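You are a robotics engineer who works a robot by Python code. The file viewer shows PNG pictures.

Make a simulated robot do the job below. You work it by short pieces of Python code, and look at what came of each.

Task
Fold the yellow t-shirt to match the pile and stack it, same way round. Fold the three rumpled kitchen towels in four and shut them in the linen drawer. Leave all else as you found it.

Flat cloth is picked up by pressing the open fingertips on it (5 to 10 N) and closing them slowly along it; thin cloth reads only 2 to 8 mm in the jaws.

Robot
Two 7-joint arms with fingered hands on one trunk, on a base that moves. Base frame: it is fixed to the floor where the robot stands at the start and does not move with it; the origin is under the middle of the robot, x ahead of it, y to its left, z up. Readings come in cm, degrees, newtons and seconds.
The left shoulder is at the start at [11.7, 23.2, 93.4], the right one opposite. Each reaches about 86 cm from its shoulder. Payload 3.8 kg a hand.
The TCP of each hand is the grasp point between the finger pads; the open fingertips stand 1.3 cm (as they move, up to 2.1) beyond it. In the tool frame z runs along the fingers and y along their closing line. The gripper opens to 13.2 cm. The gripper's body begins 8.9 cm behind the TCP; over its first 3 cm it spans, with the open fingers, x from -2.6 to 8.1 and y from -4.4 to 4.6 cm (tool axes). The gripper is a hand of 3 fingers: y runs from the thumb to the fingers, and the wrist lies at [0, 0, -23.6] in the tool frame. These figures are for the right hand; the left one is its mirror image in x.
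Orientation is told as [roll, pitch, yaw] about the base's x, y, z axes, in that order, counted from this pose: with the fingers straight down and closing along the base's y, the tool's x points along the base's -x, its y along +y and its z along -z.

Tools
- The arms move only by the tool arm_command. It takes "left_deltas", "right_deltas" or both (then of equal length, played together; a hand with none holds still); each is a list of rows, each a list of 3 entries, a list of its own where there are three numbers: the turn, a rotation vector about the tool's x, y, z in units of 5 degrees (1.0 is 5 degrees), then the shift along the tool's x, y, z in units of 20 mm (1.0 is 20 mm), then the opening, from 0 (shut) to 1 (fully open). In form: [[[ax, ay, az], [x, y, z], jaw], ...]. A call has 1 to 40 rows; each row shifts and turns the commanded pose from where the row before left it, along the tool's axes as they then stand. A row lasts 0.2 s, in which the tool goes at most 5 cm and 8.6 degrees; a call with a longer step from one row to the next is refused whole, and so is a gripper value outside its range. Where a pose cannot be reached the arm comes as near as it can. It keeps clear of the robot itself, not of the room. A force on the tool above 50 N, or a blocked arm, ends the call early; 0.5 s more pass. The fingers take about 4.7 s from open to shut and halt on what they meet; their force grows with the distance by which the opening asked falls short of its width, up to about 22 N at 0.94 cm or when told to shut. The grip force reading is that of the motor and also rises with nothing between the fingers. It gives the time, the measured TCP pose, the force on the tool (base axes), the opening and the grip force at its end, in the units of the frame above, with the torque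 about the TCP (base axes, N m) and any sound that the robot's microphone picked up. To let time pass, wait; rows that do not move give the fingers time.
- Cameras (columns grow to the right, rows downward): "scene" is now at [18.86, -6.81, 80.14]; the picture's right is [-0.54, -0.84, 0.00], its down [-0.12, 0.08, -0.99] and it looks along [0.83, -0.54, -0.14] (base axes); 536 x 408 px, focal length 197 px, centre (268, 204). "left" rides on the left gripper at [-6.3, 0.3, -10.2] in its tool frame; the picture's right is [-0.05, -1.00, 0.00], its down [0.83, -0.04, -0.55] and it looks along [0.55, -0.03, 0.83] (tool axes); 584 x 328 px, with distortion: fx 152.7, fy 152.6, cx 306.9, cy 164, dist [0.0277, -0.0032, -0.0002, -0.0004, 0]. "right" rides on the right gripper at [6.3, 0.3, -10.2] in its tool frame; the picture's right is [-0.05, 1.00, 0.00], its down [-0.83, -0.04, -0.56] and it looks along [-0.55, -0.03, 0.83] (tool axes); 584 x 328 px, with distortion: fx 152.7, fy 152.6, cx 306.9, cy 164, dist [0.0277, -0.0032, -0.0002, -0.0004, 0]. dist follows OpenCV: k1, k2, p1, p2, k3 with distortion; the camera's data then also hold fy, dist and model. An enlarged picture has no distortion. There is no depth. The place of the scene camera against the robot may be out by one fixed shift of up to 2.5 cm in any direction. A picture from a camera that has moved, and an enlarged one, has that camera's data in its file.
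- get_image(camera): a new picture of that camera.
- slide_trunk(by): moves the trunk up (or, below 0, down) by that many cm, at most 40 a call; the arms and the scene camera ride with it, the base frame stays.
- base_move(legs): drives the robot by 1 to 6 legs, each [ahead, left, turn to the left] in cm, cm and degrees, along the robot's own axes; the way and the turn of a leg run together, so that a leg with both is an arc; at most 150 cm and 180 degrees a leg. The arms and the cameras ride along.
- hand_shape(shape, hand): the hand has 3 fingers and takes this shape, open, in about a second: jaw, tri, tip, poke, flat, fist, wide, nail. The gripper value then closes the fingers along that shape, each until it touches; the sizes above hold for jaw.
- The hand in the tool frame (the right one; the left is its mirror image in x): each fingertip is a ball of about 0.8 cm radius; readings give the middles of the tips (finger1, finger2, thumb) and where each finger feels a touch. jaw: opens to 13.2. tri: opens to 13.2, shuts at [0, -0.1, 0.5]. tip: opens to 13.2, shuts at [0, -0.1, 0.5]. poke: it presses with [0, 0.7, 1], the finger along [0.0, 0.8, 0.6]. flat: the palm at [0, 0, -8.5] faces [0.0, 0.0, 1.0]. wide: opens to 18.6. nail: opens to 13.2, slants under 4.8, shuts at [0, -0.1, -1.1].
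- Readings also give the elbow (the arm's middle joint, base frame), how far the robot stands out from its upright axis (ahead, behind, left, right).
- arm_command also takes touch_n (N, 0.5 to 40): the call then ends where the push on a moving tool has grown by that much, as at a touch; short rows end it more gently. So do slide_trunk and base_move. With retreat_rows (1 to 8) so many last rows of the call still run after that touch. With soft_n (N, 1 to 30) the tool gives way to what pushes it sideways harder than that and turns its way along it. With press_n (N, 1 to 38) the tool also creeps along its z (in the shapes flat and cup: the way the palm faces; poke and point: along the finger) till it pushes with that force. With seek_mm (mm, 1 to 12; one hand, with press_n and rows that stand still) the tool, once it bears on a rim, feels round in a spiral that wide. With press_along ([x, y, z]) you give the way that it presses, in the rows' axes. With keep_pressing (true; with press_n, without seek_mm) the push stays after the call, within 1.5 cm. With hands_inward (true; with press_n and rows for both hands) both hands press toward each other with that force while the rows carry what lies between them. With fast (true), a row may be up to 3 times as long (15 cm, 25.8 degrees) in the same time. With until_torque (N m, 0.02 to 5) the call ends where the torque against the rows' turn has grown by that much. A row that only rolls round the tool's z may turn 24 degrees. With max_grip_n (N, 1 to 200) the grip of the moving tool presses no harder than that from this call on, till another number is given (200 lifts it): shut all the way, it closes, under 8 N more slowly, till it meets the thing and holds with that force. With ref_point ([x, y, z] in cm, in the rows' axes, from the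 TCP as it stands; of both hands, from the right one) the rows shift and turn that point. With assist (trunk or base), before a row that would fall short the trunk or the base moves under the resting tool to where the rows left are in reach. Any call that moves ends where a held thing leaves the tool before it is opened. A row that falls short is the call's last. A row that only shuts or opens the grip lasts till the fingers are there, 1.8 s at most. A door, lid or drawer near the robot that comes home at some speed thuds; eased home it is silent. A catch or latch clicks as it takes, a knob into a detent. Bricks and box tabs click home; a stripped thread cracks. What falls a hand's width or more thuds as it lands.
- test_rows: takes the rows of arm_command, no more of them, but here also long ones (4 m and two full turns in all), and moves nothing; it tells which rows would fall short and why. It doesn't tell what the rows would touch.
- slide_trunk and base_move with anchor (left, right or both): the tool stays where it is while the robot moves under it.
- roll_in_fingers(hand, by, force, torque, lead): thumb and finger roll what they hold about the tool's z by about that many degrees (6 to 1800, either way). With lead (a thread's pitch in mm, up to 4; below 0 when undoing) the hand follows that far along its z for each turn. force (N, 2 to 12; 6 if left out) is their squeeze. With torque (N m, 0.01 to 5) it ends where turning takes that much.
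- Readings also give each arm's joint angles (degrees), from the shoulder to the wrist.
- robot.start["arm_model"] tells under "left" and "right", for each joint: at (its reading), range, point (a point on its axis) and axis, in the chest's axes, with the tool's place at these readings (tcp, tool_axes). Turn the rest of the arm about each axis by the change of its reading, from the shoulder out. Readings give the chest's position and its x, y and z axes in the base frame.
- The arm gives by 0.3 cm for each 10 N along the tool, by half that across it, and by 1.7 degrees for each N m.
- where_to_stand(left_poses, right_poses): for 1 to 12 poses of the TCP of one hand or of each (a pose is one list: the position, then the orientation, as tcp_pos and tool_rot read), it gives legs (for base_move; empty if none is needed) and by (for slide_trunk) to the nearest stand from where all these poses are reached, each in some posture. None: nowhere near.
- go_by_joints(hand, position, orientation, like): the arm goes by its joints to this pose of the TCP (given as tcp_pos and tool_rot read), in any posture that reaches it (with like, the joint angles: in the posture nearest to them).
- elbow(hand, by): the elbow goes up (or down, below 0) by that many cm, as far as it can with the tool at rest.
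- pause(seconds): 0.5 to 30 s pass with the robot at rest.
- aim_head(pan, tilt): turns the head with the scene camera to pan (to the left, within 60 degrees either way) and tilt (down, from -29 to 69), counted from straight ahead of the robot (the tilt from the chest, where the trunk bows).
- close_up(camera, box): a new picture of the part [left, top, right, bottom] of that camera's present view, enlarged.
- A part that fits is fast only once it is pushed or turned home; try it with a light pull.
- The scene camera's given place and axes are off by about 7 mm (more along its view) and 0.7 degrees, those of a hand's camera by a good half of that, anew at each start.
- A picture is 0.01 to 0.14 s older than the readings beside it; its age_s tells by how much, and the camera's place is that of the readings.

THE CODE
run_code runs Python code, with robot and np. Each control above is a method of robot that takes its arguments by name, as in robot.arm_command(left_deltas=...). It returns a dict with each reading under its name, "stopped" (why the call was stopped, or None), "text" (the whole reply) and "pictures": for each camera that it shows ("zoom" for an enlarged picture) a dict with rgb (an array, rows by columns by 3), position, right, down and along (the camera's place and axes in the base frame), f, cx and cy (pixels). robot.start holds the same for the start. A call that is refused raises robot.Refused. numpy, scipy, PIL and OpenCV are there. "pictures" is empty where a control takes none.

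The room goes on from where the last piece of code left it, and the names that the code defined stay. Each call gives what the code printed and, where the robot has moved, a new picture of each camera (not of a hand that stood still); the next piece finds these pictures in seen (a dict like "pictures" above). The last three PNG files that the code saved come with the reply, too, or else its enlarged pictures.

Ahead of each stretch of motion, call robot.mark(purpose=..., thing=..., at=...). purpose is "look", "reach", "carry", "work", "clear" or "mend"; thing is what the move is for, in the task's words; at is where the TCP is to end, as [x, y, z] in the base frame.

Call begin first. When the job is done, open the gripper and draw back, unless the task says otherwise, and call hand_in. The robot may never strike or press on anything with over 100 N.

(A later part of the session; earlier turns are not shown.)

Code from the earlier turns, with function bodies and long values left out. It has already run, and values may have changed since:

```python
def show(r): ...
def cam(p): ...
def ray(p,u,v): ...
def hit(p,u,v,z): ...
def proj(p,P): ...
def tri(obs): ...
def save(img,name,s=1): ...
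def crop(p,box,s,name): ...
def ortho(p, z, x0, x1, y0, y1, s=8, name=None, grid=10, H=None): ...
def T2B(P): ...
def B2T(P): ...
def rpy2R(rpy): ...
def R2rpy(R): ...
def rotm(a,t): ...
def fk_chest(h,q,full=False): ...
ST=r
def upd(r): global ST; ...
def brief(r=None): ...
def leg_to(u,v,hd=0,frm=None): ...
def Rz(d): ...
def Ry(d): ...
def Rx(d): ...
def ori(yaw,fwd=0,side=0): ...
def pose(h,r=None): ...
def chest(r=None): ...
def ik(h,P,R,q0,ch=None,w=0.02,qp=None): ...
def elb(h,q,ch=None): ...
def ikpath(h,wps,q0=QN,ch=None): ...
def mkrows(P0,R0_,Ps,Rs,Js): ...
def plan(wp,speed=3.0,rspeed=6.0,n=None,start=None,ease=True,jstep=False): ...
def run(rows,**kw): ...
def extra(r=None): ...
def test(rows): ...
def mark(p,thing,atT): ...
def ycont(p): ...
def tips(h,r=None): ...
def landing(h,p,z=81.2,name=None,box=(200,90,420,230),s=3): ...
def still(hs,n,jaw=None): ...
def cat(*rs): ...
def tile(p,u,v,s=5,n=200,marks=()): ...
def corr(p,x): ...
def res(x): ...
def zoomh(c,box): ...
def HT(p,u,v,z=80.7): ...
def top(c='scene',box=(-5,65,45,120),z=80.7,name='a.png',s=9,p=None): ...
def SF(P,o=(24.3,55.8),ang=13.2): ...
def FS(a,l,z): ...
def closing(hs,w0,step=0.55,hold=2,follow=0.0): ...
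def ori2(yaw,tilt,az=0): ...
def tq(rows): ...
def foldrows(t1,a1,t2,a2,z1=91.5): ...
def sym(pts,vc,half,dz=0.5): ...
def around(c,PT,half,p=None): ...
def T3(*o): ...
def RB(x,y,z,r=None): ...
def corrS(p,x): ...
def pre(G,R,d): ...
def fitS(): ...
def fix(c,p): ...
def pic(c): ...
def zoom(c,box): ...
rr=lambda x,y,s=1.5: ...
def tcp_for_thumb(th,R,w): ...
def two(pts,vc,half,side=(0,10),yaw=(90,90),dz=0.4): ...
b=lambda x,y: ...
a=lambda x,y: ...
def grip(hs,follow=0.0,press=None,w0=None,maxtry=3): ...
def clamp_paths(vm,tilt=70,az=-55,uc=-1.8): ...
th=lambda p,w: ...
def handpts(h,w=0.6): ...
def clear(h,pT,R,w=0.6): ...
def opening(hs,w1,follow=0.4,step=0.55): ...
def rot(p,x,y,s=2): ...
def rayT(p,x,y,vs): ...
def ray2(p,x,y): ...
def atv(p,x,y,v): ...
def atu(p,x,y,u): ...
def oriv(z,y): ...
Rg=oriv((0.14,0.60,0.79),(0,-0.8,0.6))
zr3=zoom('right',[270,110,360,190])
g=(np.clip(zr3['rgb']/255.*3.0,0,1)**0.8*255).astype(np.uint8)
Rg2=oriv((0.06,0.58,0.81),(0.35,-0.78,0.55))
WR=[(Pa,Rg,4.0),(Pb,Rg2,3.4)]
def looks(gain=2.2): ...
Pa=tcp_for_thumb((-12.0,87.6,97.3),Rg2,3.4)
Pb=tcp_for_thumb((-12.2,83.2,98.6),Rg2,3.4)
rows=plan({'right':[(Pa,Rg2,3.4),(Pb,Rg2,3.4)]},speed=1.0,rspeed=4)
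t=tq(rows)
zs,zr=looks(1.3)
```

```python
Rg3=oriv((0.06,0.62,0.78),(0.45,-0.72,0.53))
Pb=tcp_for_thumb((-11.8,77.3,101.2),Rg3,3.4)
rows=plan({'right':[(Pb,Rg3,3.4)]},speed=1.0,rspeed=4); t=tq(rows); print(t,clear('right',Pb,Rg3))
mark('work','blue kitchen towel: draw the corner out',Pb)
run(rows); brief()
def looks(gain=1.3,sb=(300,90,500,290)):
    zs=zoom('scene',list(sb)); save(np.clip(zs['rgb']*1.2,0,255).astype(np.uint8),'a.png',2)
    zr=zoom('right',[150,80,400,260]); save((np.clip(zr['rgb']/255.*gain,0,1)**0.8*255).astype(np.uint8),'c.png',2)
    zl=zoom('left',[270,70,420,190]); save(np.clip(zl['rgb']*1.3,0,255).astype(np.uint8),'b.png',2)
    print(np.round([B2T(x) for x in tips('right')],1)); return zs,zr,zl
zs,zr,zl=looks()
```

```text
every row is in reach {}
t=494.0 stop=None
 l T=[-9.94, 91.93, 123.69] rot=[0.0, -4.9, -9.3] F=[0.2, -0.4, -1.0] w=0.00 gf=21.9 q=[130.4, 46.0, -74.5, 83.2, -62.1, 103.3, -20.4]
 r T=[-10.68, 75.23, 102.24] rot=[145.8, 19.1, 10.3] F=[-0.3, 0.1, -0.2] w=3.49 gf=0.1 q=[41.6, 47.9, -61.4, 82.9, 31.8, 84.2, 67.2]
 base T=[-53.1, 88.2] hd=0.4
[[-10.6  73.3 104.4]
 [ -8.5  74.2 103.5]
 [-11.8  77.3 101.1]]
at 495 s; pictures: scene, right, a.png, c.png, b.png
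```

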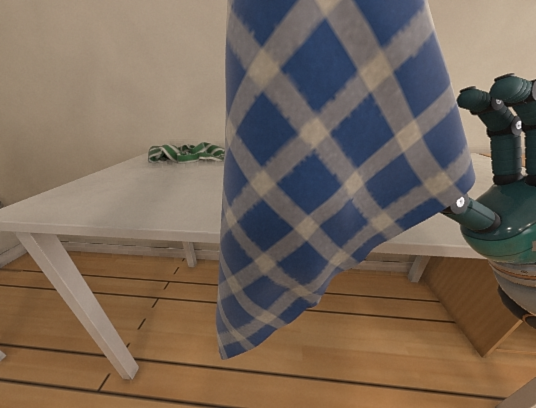

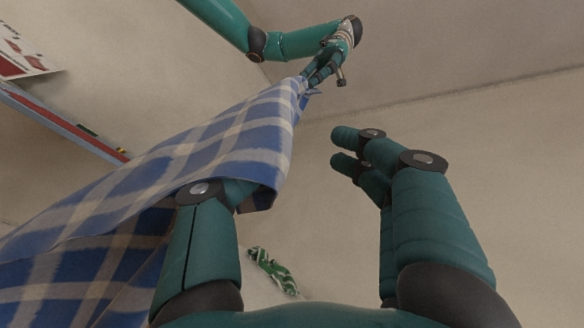

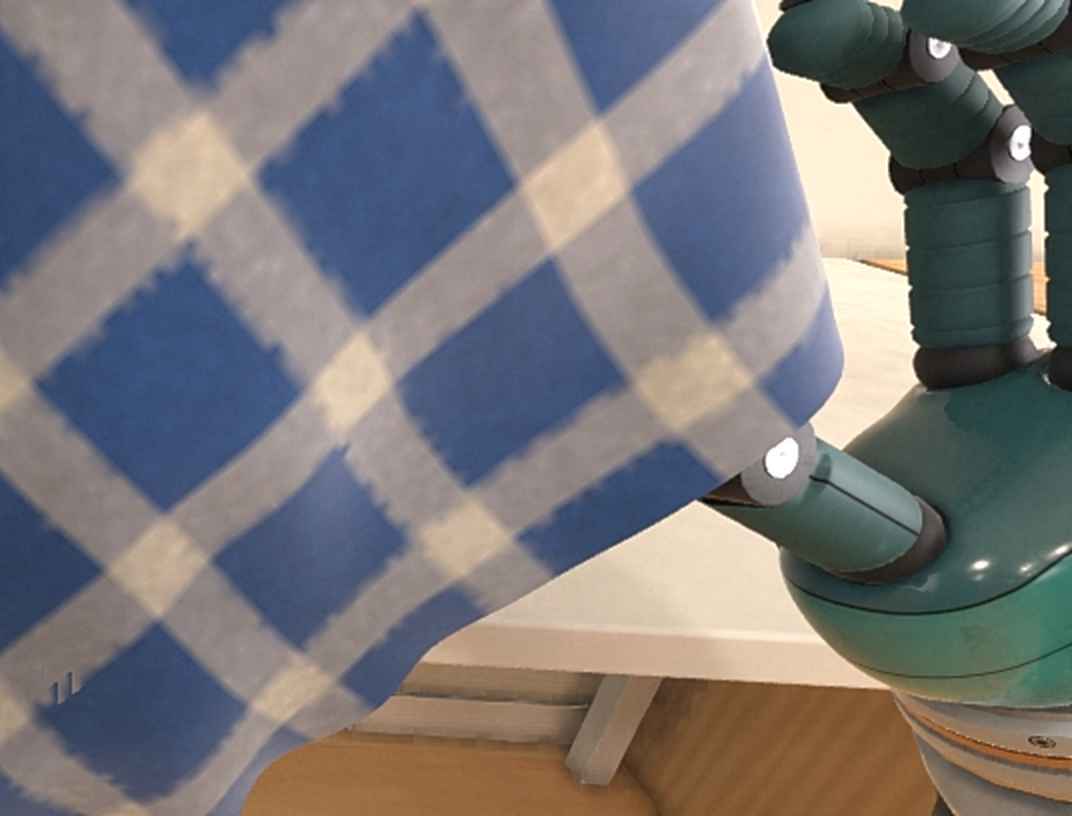

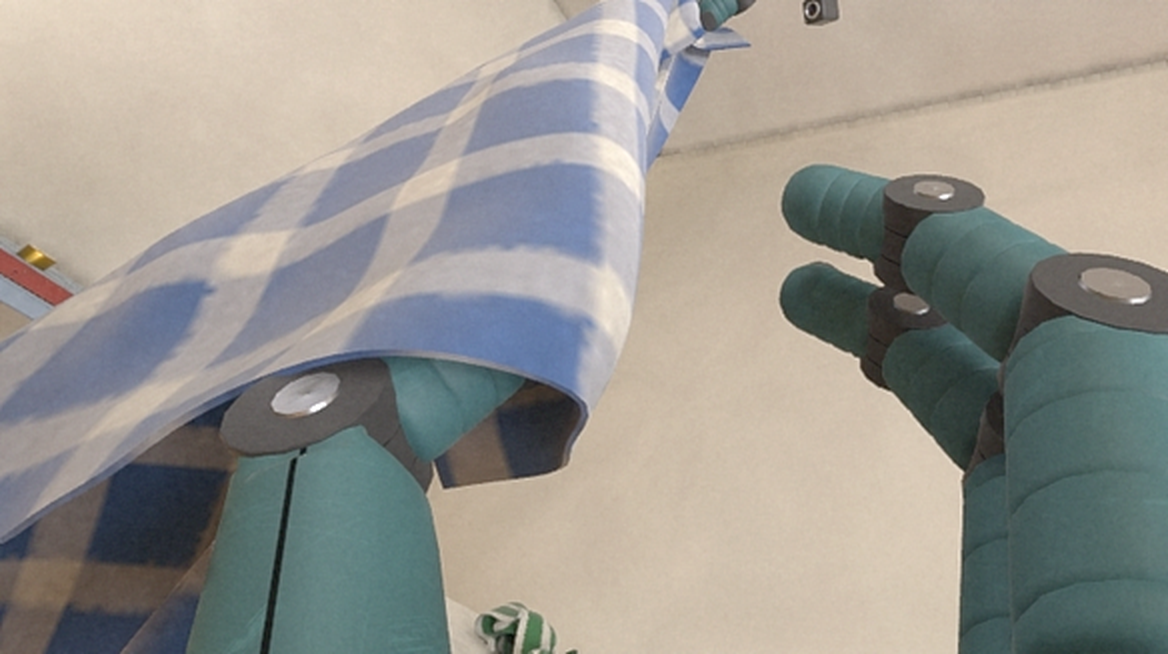

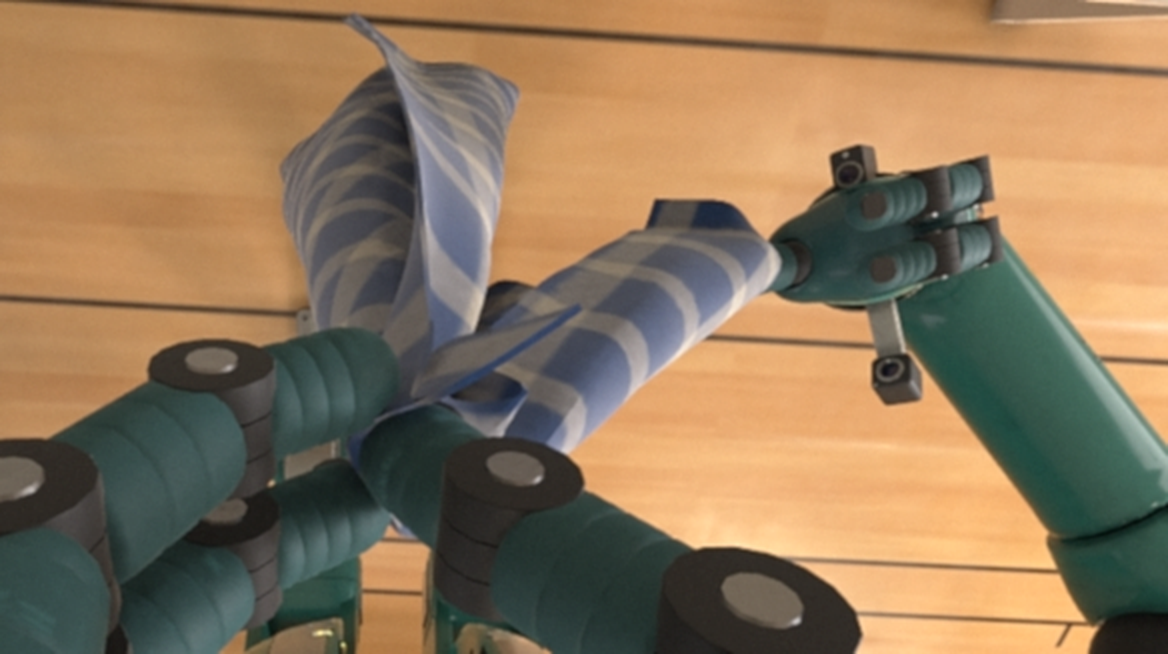

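```python
Rg4=oriv((0.06,0.68,0.73),(0.35,-0.70,0.62))
Pb=tcp_for_thumb((-11.2,74.0,101.3),Rg4,3.4)
A_=np.array([-9.9,91.9,123.7]); print(np.linalg.norm(A_-[-11.8,77.3,101.1]),np.linalg.norm(A_-[-11.2,74.0,101.3]))
rows=plan({'right':[(Pb,Rg4,3.4)]},speed=0.8,rspeed=4); t=tq(rows); print(t,clear('right',Pb,Rg4))
mark('work','blue kitchen towel: draw the corner out',Pb)
run(rows); brief()
zs,zr,zl=looks(sb=(336,90,536,290))
```

```text
26.972764040787528 28.702961519675988
every row is in reach {}
t=496.9 stop=None
 l T=[-9.93, 91.94, 123.69] rot=[0.0, -4.9, -9.3] F=[-0.1, -0.4, -1.0] w=0.00 gf=22.4 q=[130.4, 46.0, -74.5, 83.2, -62.1, 103.3, -20.4]
 r T=[-10.4, 71.94, 102.59] rot=[139.4, 16.1, 4.3] F=[-0.4, 0.4, -0.1] w=3.49 gf=0.0 q=[41.0, 53.5, -59.6, 82.9, 29.8, 84.8, 65.3]
 base T=[-53.1, 88.2] hd=0.4
[[-10.6  70.2 104.9]
 [ -8.4  70.9 104.1]
 [-11.2  74.  101.2]]
at 498 s; pictures: scene, right, a.png, c.png, b.png
```

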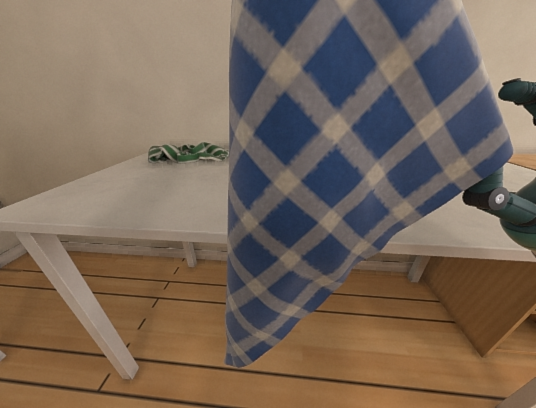

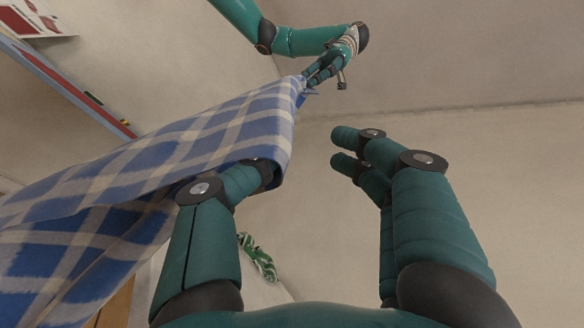

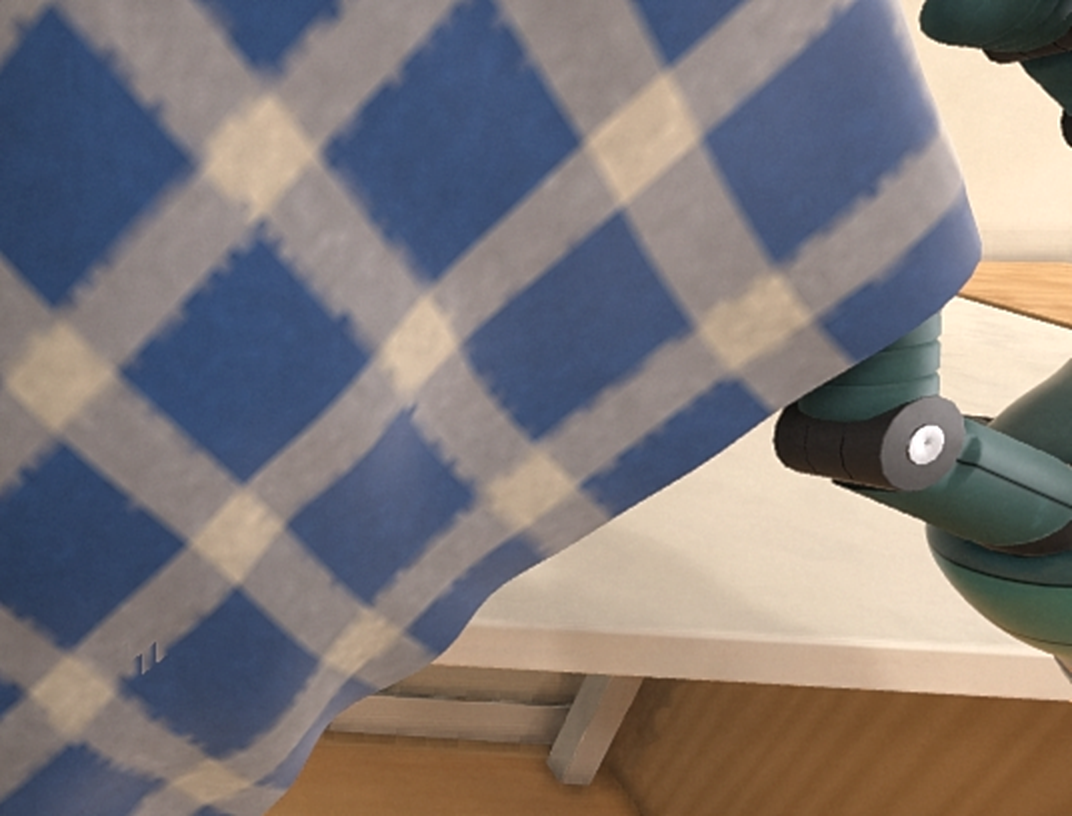

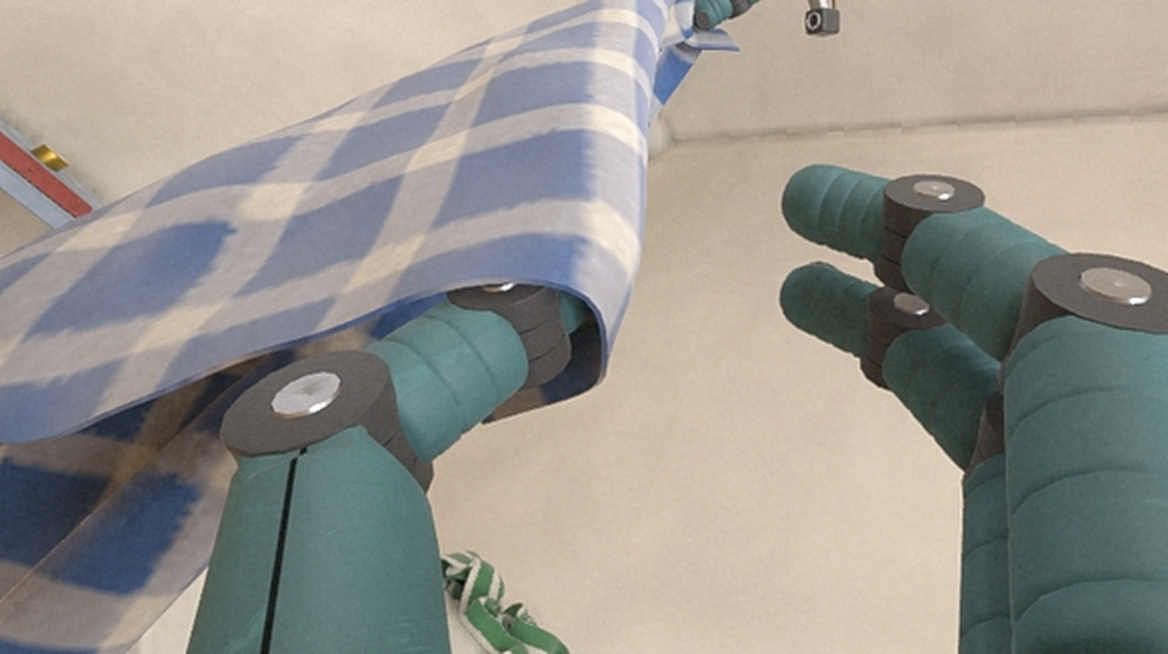

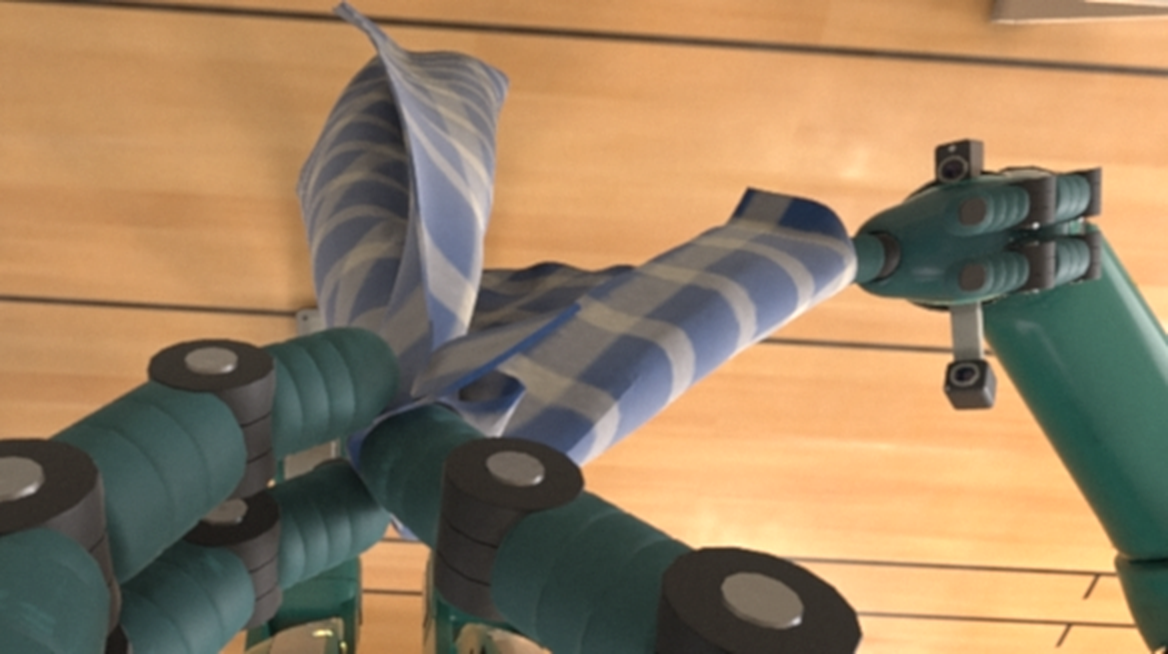

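```python
Rr=('right',)
mark('reach','blue kitchen towel: second corner',(-11,73.2,101.6))
grip(Rr,follow=0.5)
zs,zr,zl=looks(sb=(336,60,536,260))
```

```text
t=500.6 stop=None
 l T=[-9.94, 91.93, 123.69] rot=[0.0, -5.0, -9.3] F=[-0.1, -0.5, -1.0] w=0.00 gf=22.2 q=[130.4, 46.0, -74.5, 83.2, -62.1, 103.3, -20.4]
 r T=[-10.8, 72.88, 101.79] rot=[139.5, 16.1, 4.3] F=[-0.7, 0.1, -0.4] w=0.00 gf=22.1 q=[40.6, 52.1, -60.0, 82.7, 29.1, 84.5, 64.3]
 base T=[-53.1, 88.2] hd=0.4
[[-11.8  72.6 102.7]
 [ -9.5  73.3 102.2]
 [-11.   73.5 101.8]]
at 502 s; pictures: scene, right, a.png, c.png, b.png
```

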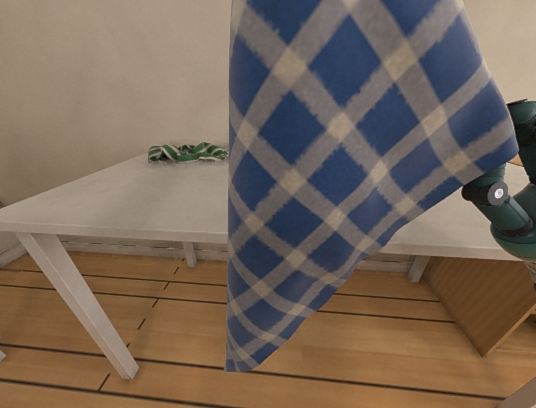

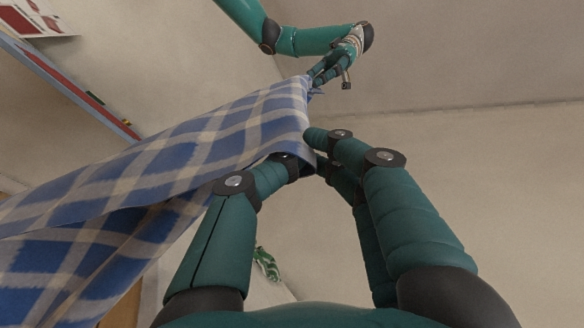

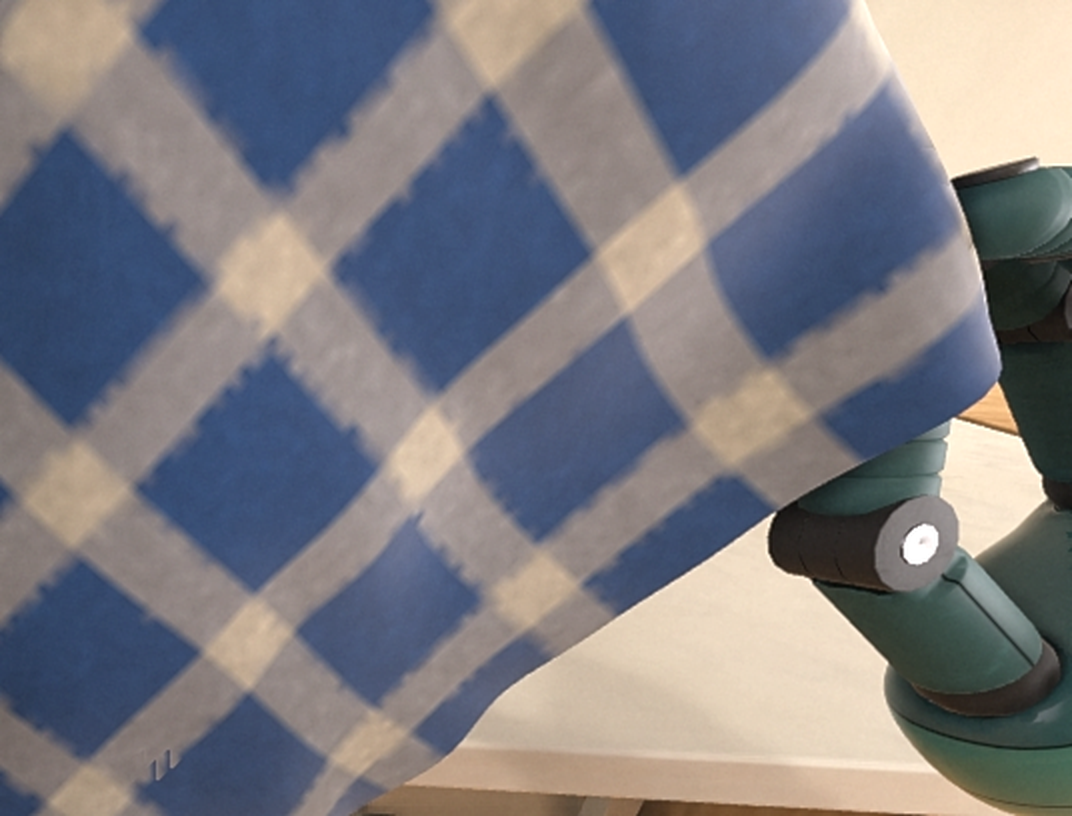

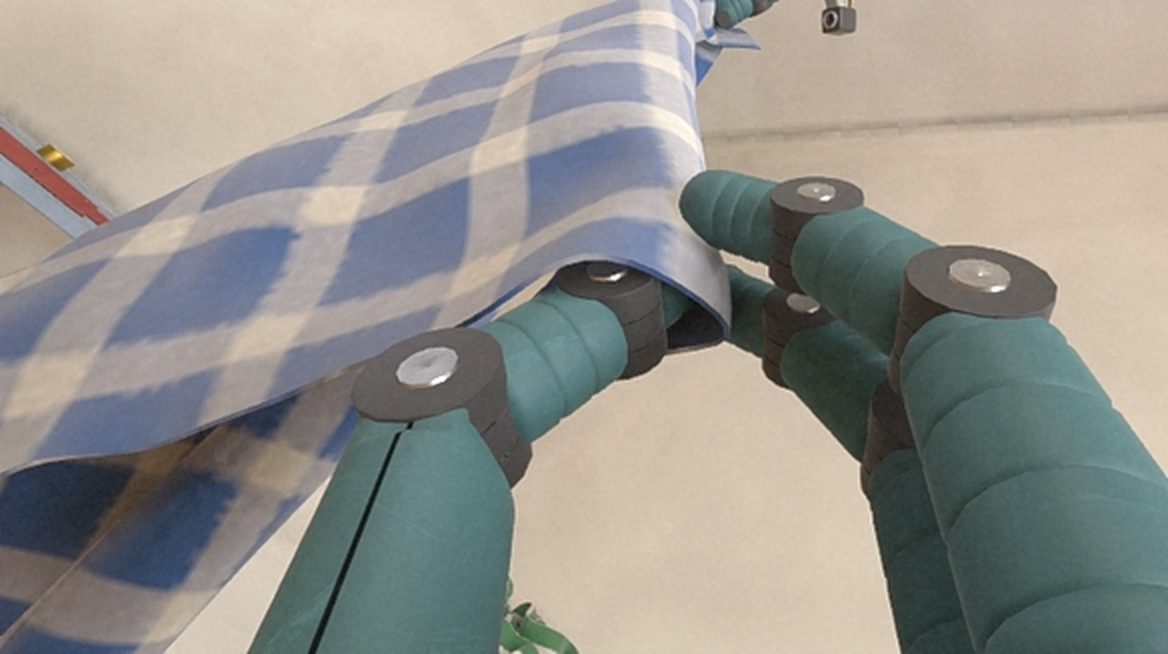

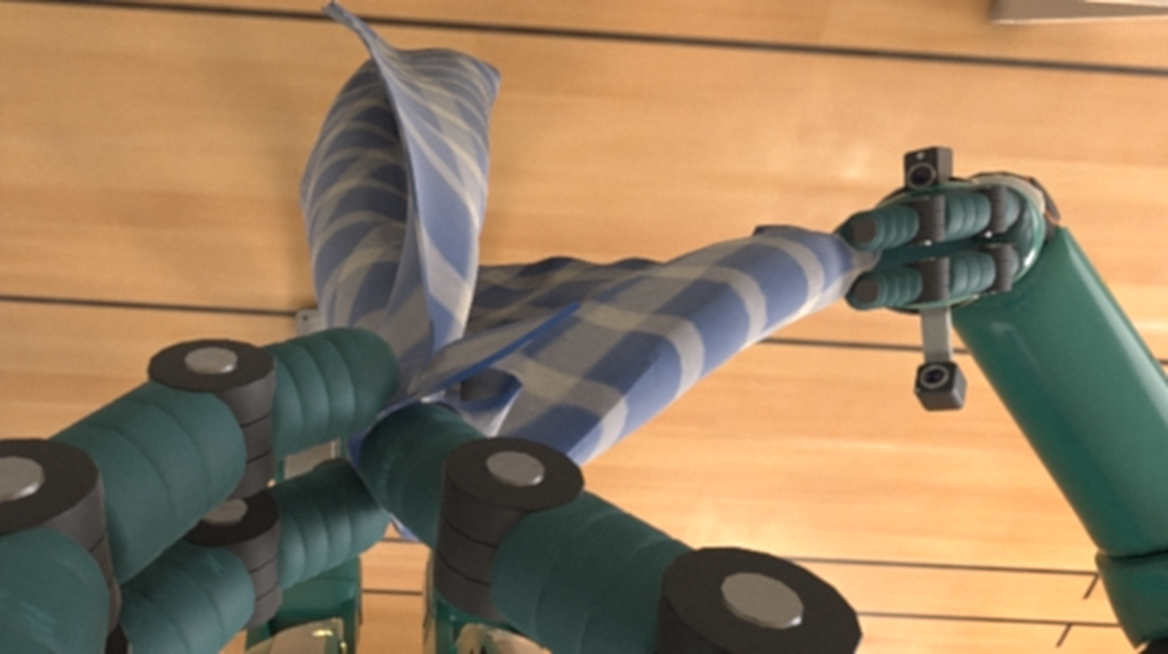

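```python
WL=[((-10,97.8,118.5),ori(35,12)),((-10,102.2,112),ori(70,22))]
WR=[((-10.4,73.2,105.5),oriv((0.03,0.93,0.35),(-0.5,-0.3,0.8))),((-10,73.8,109.5),ori(90,0,80))]
rows=plan({'left':WL,'right':WR},speed=2.0,rspeed=7); t=tq(rows); print(t)
ikpath('right',WR,ST['right_joint angles'])
if t.startswith('every'):
    mark('work','blue kitchen towel: spread it',WR[-1][0])
    run(rows); upd(robot.pause(seconds=0.8)); brief()
    ps=pic('scene'); save(ps['rgb'],'a.png',2)
    zr=zoom('right',[150,40,450,260]); save(np.clip(zr['rgb']*1.3,0,255).astype(np.uint8),'c.png',2)
    zl=zoom('left',[200,60,420,240]); save(np.clip(zl['rgb']*1.3,0,255).astype(np.uint8),'b.png',2)
```

```text
every row is in reach
r [-10.4  73.2 105.5] q [ 38.  66. -45.  97.  10.  63.  31.] err 0.00 elbow [-36.  37. 105.]
r [-10.   73.8 109.5] q [ 50.  79. -38. 106. -19.  54.   8.] err 0.00 elbow [-36.  35. 114.]
t=507.7 stop=None
 l T=[-10.03, 102.27, 112.05] rot=[-20.8, -7.3, 62.1] F=[-0.4, -0.6, -0.7] w=0.00 gf=22.1 q=[125.3, 70.2, -87.1, 122.8, -81.8, 79.2, 58.7]
 r T=[-10.0, 73.87, 109.45] rot=[0.1, -80.1, 80.6] F=[-0.3, 0.3, -0.3] w=0.00 gf=22.2 q=[51.9, 79.9, -42.6, 106.0, -15.7, 52.9, 4.7]
 base T=[-53.1, 88.2] hd=0.4
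at 509 s; pictures: scene, right, left, a.png, c.png, b.png
```

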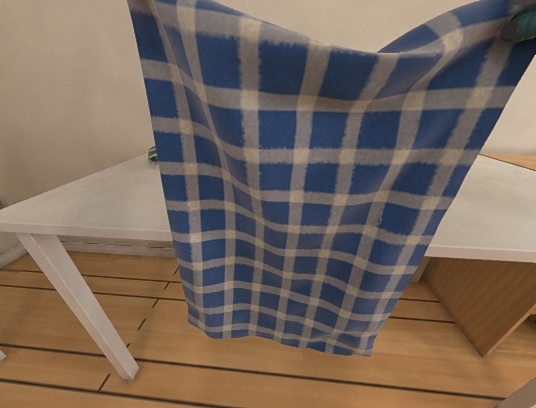

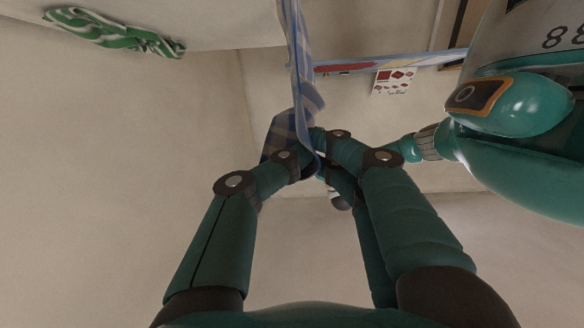

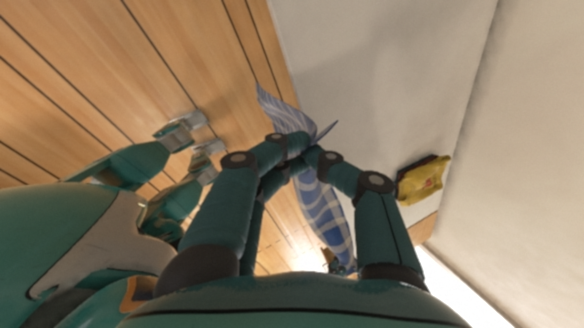

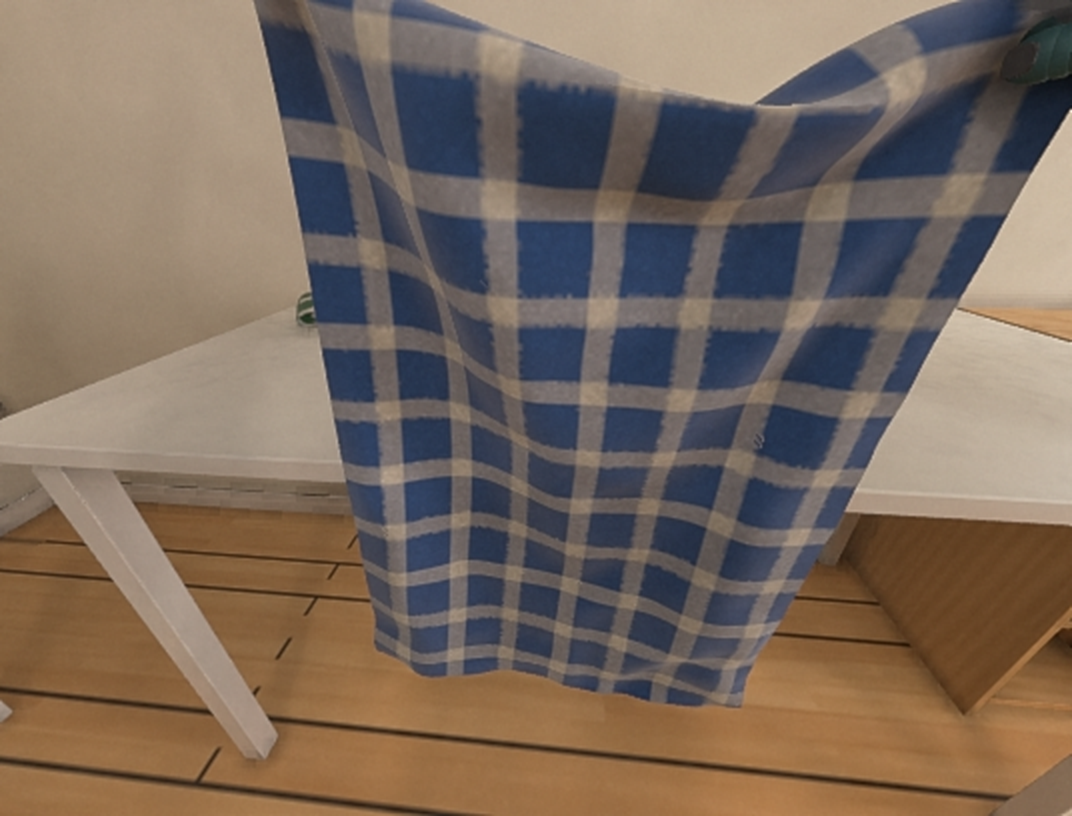

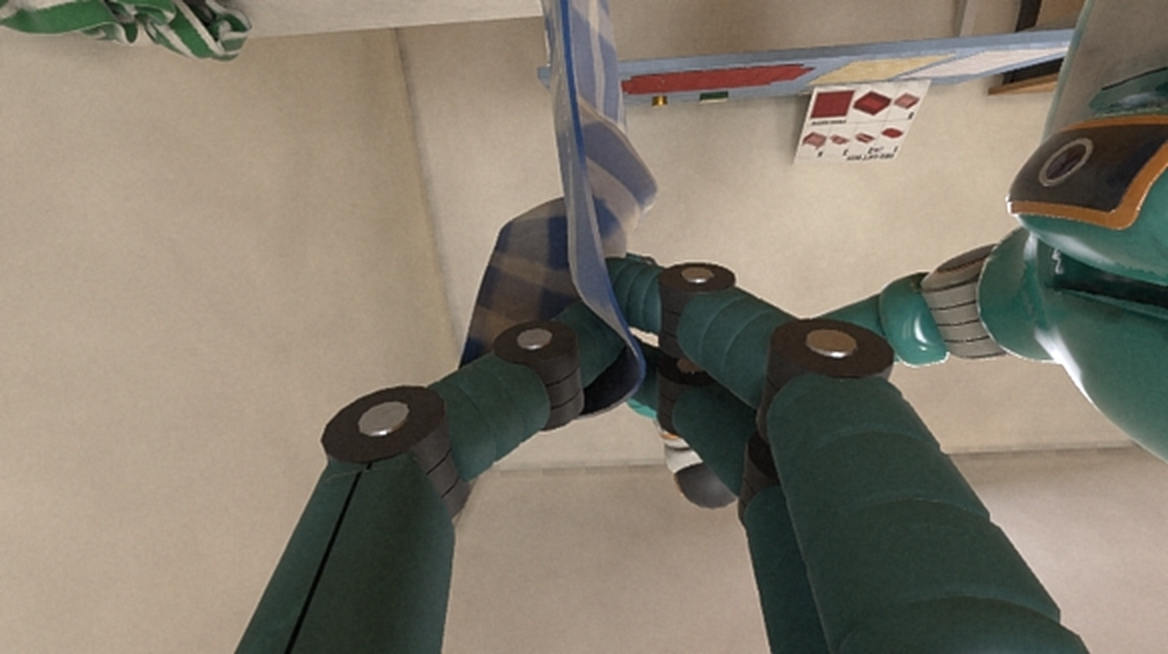

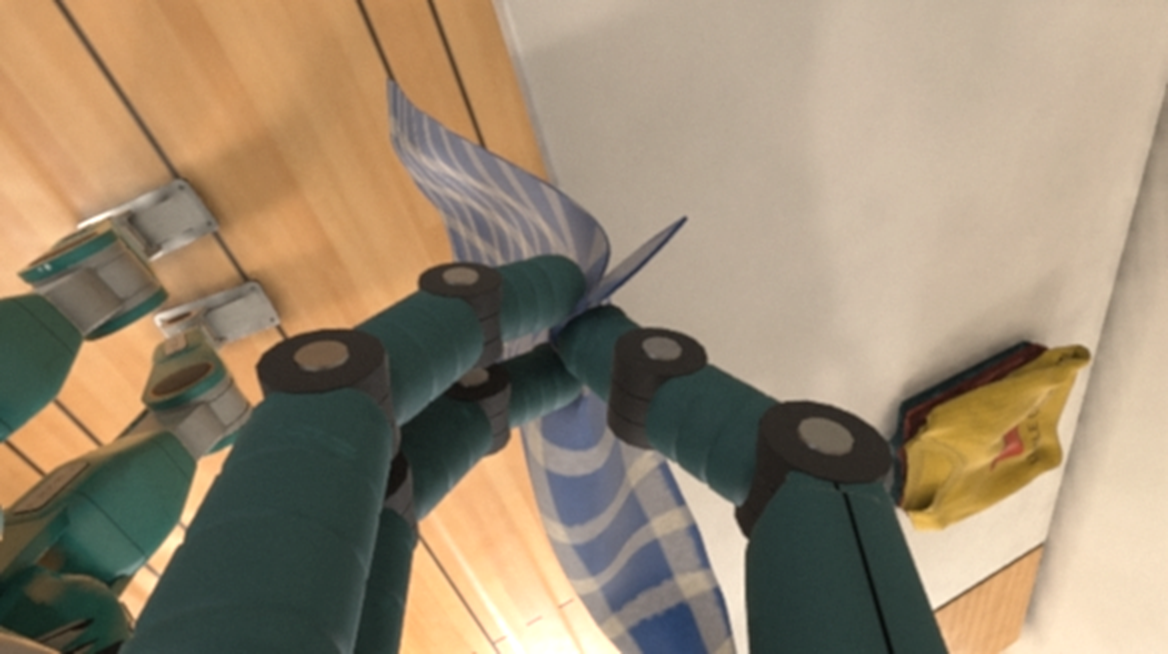

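```python
ps=pic('scene'); pl=pic('left'); zl=zoom('left',[200,60,420,240])
save(ps['rgb'],'a.png',2); save(np.clip(zl['rgb']*1.3,0,255).astype(np.uint8),'b.png',2)
print('D',T3((ps,376/2,648/2),(zl,388/2,80/2)))
for u in (-14,-12,-10,-8):
    print(u,'D',atu(ps,376/2,648/2,u),'C',atu(ps,742/2,707/2,u),'sag',atu(ps,770/2,105/2,u),'L',atu(ps,258/2,10/2,u),'R',atu(ps,1068/2,115/2,u))
```

```text
D (array([ -8.5, 107. ,  64.4]), [0.27, 0.27])
-14 D [-14.  102.8  74. ] C [-14.   76.5  71.6] sag [-14.   83.9 105.7] L [-14.  100.1 108.3] R [-14.   75.4 105.3]
-12 D [-12.  104.5  70.4] C [-12.   74.9  67.6] sag [-12.   83.2 106. ] L [-12.  101.4 108.9] R [-12.   73.6 105.6]
-10 D [-10.  106.2  66.7] C [-10.   73.2  63.6] sag [-10.   82.5 106.3] L [-10.  102.7 109.6] R [-10.   71.8 105.9]
-8 D [ -8.  107.8  63. ] C [-8.  71.6 59.7] sag [ -8.   81.8 106.6] L [ -8.  104.  110.2] R [ -8.   70.  106.2]
at 509 s; pictures: a.png, b.png
```

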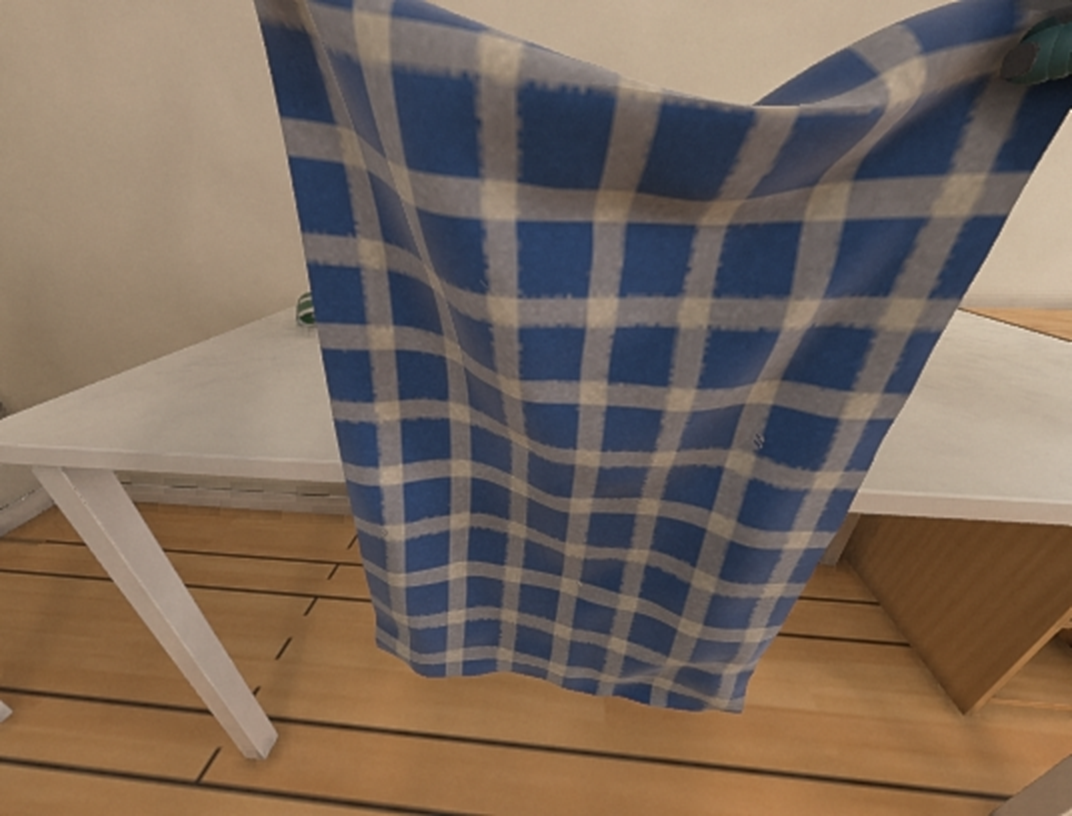

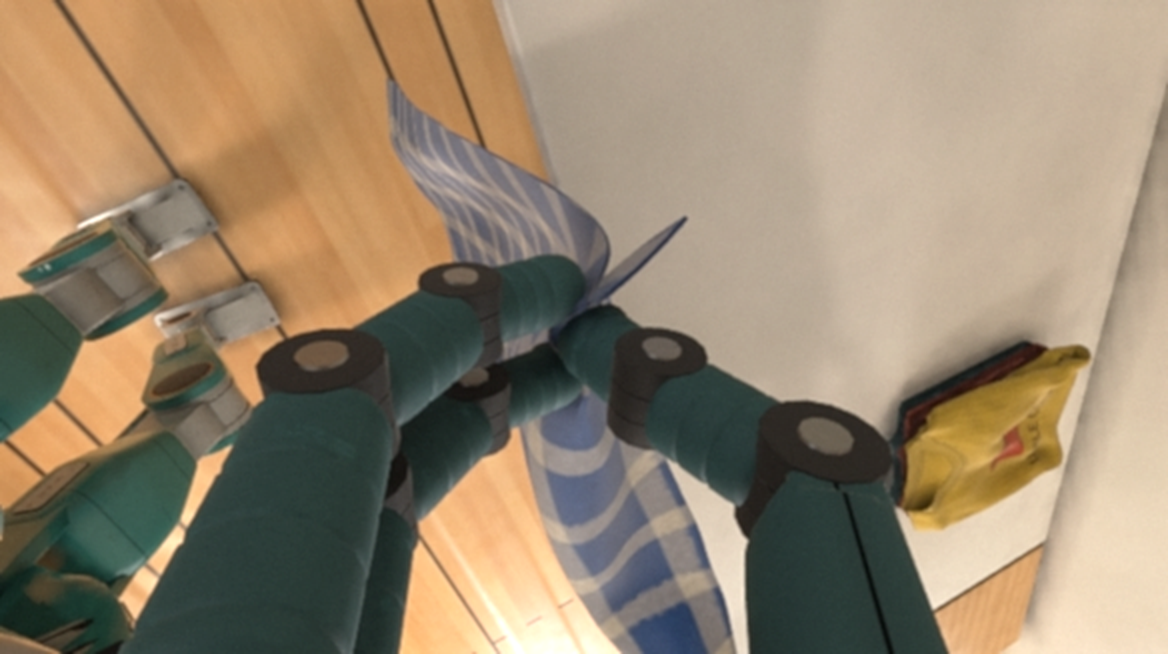

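```python
mark('work','blue kitchen towel: lay the lower half on the table',(27,103,104))
upd(robot.base_move(legs=[leg_to(-35,88)]))
upd(robot.aim_head(pan=0,tilt=42)); brief()
WL=[((12,103.4,111),ori(70,25)),((20,103.6,107.5),ori(70,22)),((27,103.6,104),ori(70,20))]
Ra=oriv((0.15,0.97,-0.18),(-1,0.15,0)); Rb=oriv((0.3,0.93,-0.2),(-1,0.3,0.15))
WR=[((11.2,74.0,108.4),Ra),((18.6,74.1,105.2),Rb),((25.2,74.1,102),Rb)]
rows=plan({'left':WL,'right':WR},speed=2.0,rspeed=7); t=tq(rows); print(t)
if t.startswith('every'):
    run(rows); brief()
    ps=pic('scene'); save(ps['rgb'],'a.png',2)
    ortho(ps,80.6,-10,35,62,118,s=16,name='b.png',H=T2B,grid=5)
    ortho(pic('left'),80.6,-10,35,62,118,s=16,name='c.png',H=T2B,grid=5)
```

```text
t=511.8 stop=None
 l T=[8.38, 101.6, 111.98] rot=[-20.8, -7.3, 61.6] F=[-0.1, -0.5, -0.6] w=0.00 gf=22.2 q=[125.3, 70.1, -87.1, 122.9, -81.9, 79.2, 58.8]
 r T=[8.17, 73.19, 109.48] rot=[0.1, -80.1, 80.1] F=[-0.4, 0.5, -0.3] w=0.00 gf=22.0 q=[51.9, 80.0, -42.5, 106.0, -15.6, 52.9, 4.7]
 base T=[-34.5, 87.7] hd=-0.5
every row is in reach
t=514.8 stop=None
 l T=[27.08, 103.55, 103.97] rot=[-19.0, -6.6, 61.9] F=[-0.3, -0.5, -0.9] w=0.00 gf=22.2 q=[110.7, 53.6, -91.4, 81.7, -86.8, 70.5, 32.5]
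 r T=[25.22, 74.19, 101.97] rot=[33.1, -76.2, 29.0] F=[-0.5, 0.6, -0.4] w=0.00 gf=21.8 q=[62.5, 60.6, -53.1, 77.7, -23.7, 44.7, 11.8]
 base T=[-34.5, 87.7] hd=-0.5
at 516 s; pictures: scene, right, left, a.png, b.png, c.png
```

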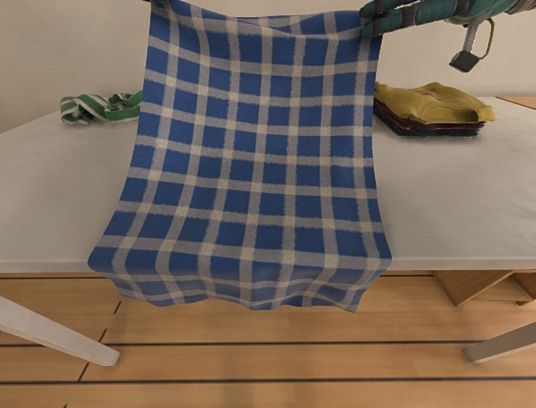

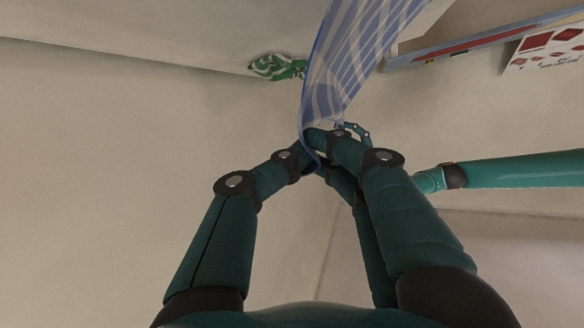

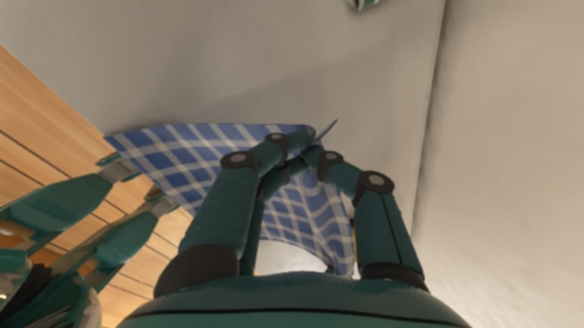

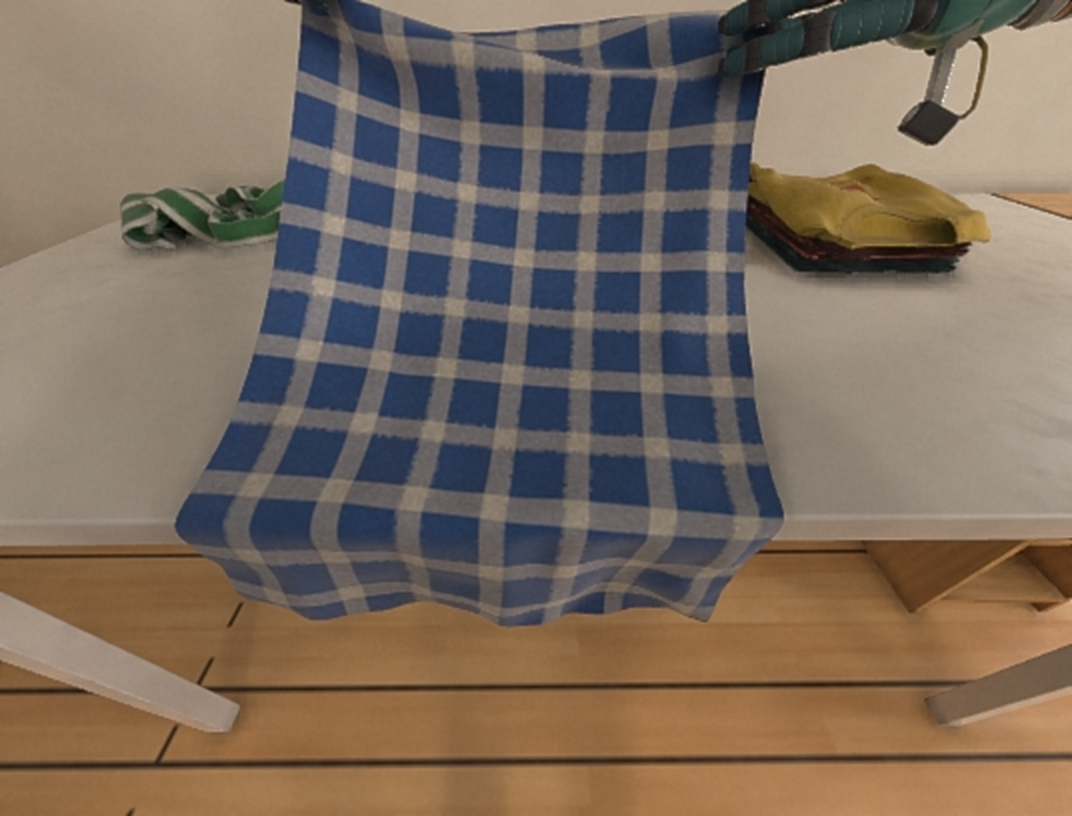

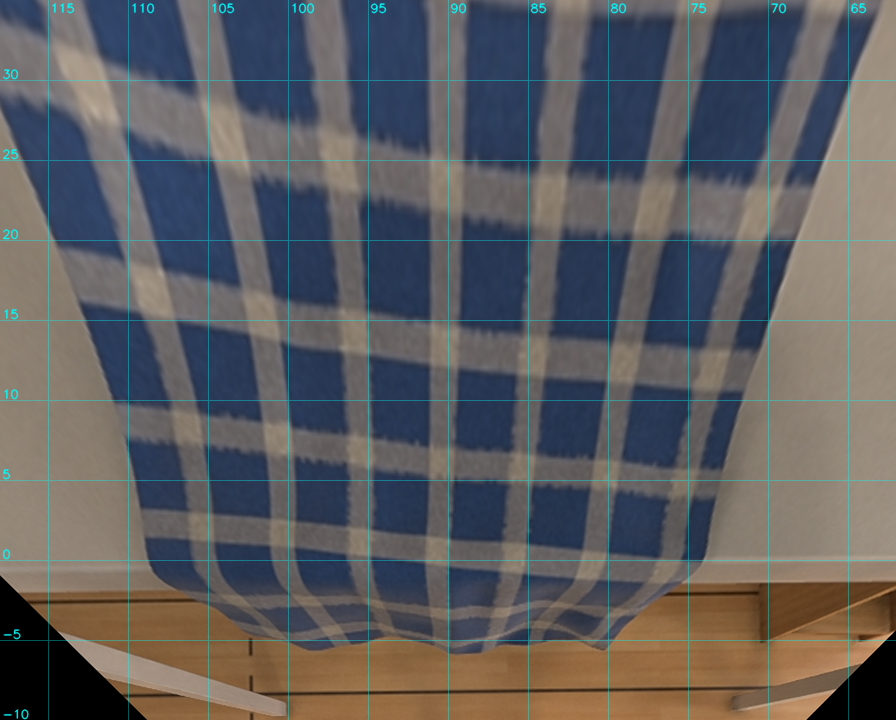

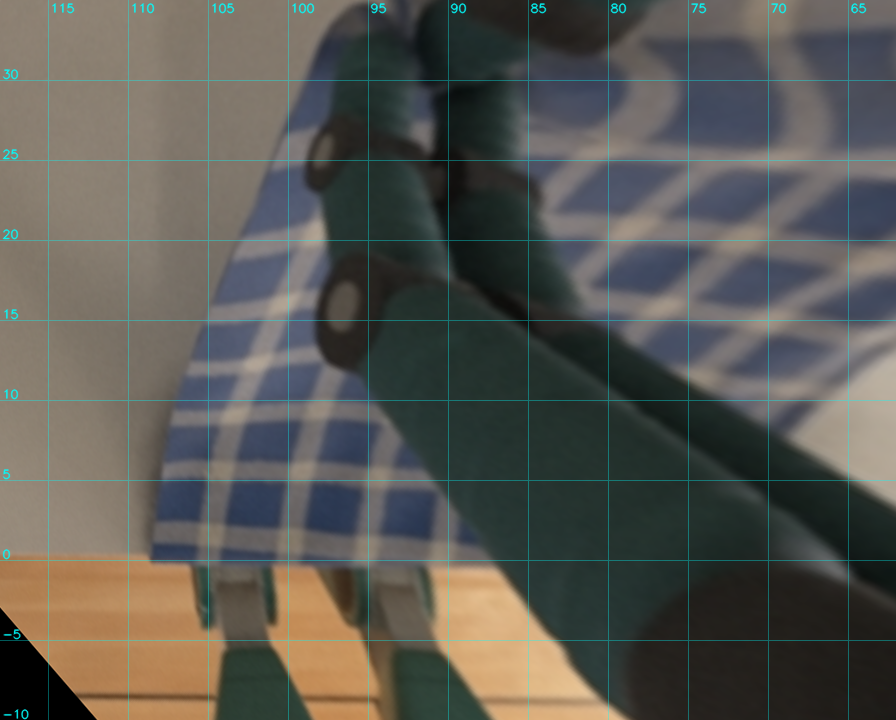

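```python
WL=[((31.2,106,103),ori(70,22))]
Rb=oriv((0.35,0.91,-0.2),(-0.9,0.35,0.3))
WR=[((31.3,76.4,101),Rb)]
rows=plan({'left':WL,'right':WR},speed=1.4,rspeed=7); t=tq(rows); print(t)
if t.startswith('every'):
    mark('work','blue kitchen towel: lay the lower half on the table',WL[-1][0])
    run(rows); brief()
    ps=pic('scene'); save(ps['rgb'],'a.png',2)
    ortho(ps,80.6,-10,35,62,118,s=16,name='b.png',H=T2B,grid=5)
```

```text
every row is in reach
t=518.7 stop=None
 l T=[31.07, 106.0, 103.04] rot=[-20.7, -7.6, 61.9] F=[-0.4, -0.8, -0.6] w=0.00 gf=22.3 q=[108.1, 51.4, -91.1, 72.1, -87.5, 68.2, 24.7]
 r T=[31.26, 76.37, 100.99] rot=[54.8, -69.3, 3.3] F=[-0.4, 0.9, -0.4] w=0.00 gf=22.4 q=[69.6, 50.7, -57.1, 61.3, -23.4, 46.4, 19.5]
 base T=[-34.5, 87.7] hd=-0.5
at 519 s; pictures: scene, right, left, a.png, b.png
```

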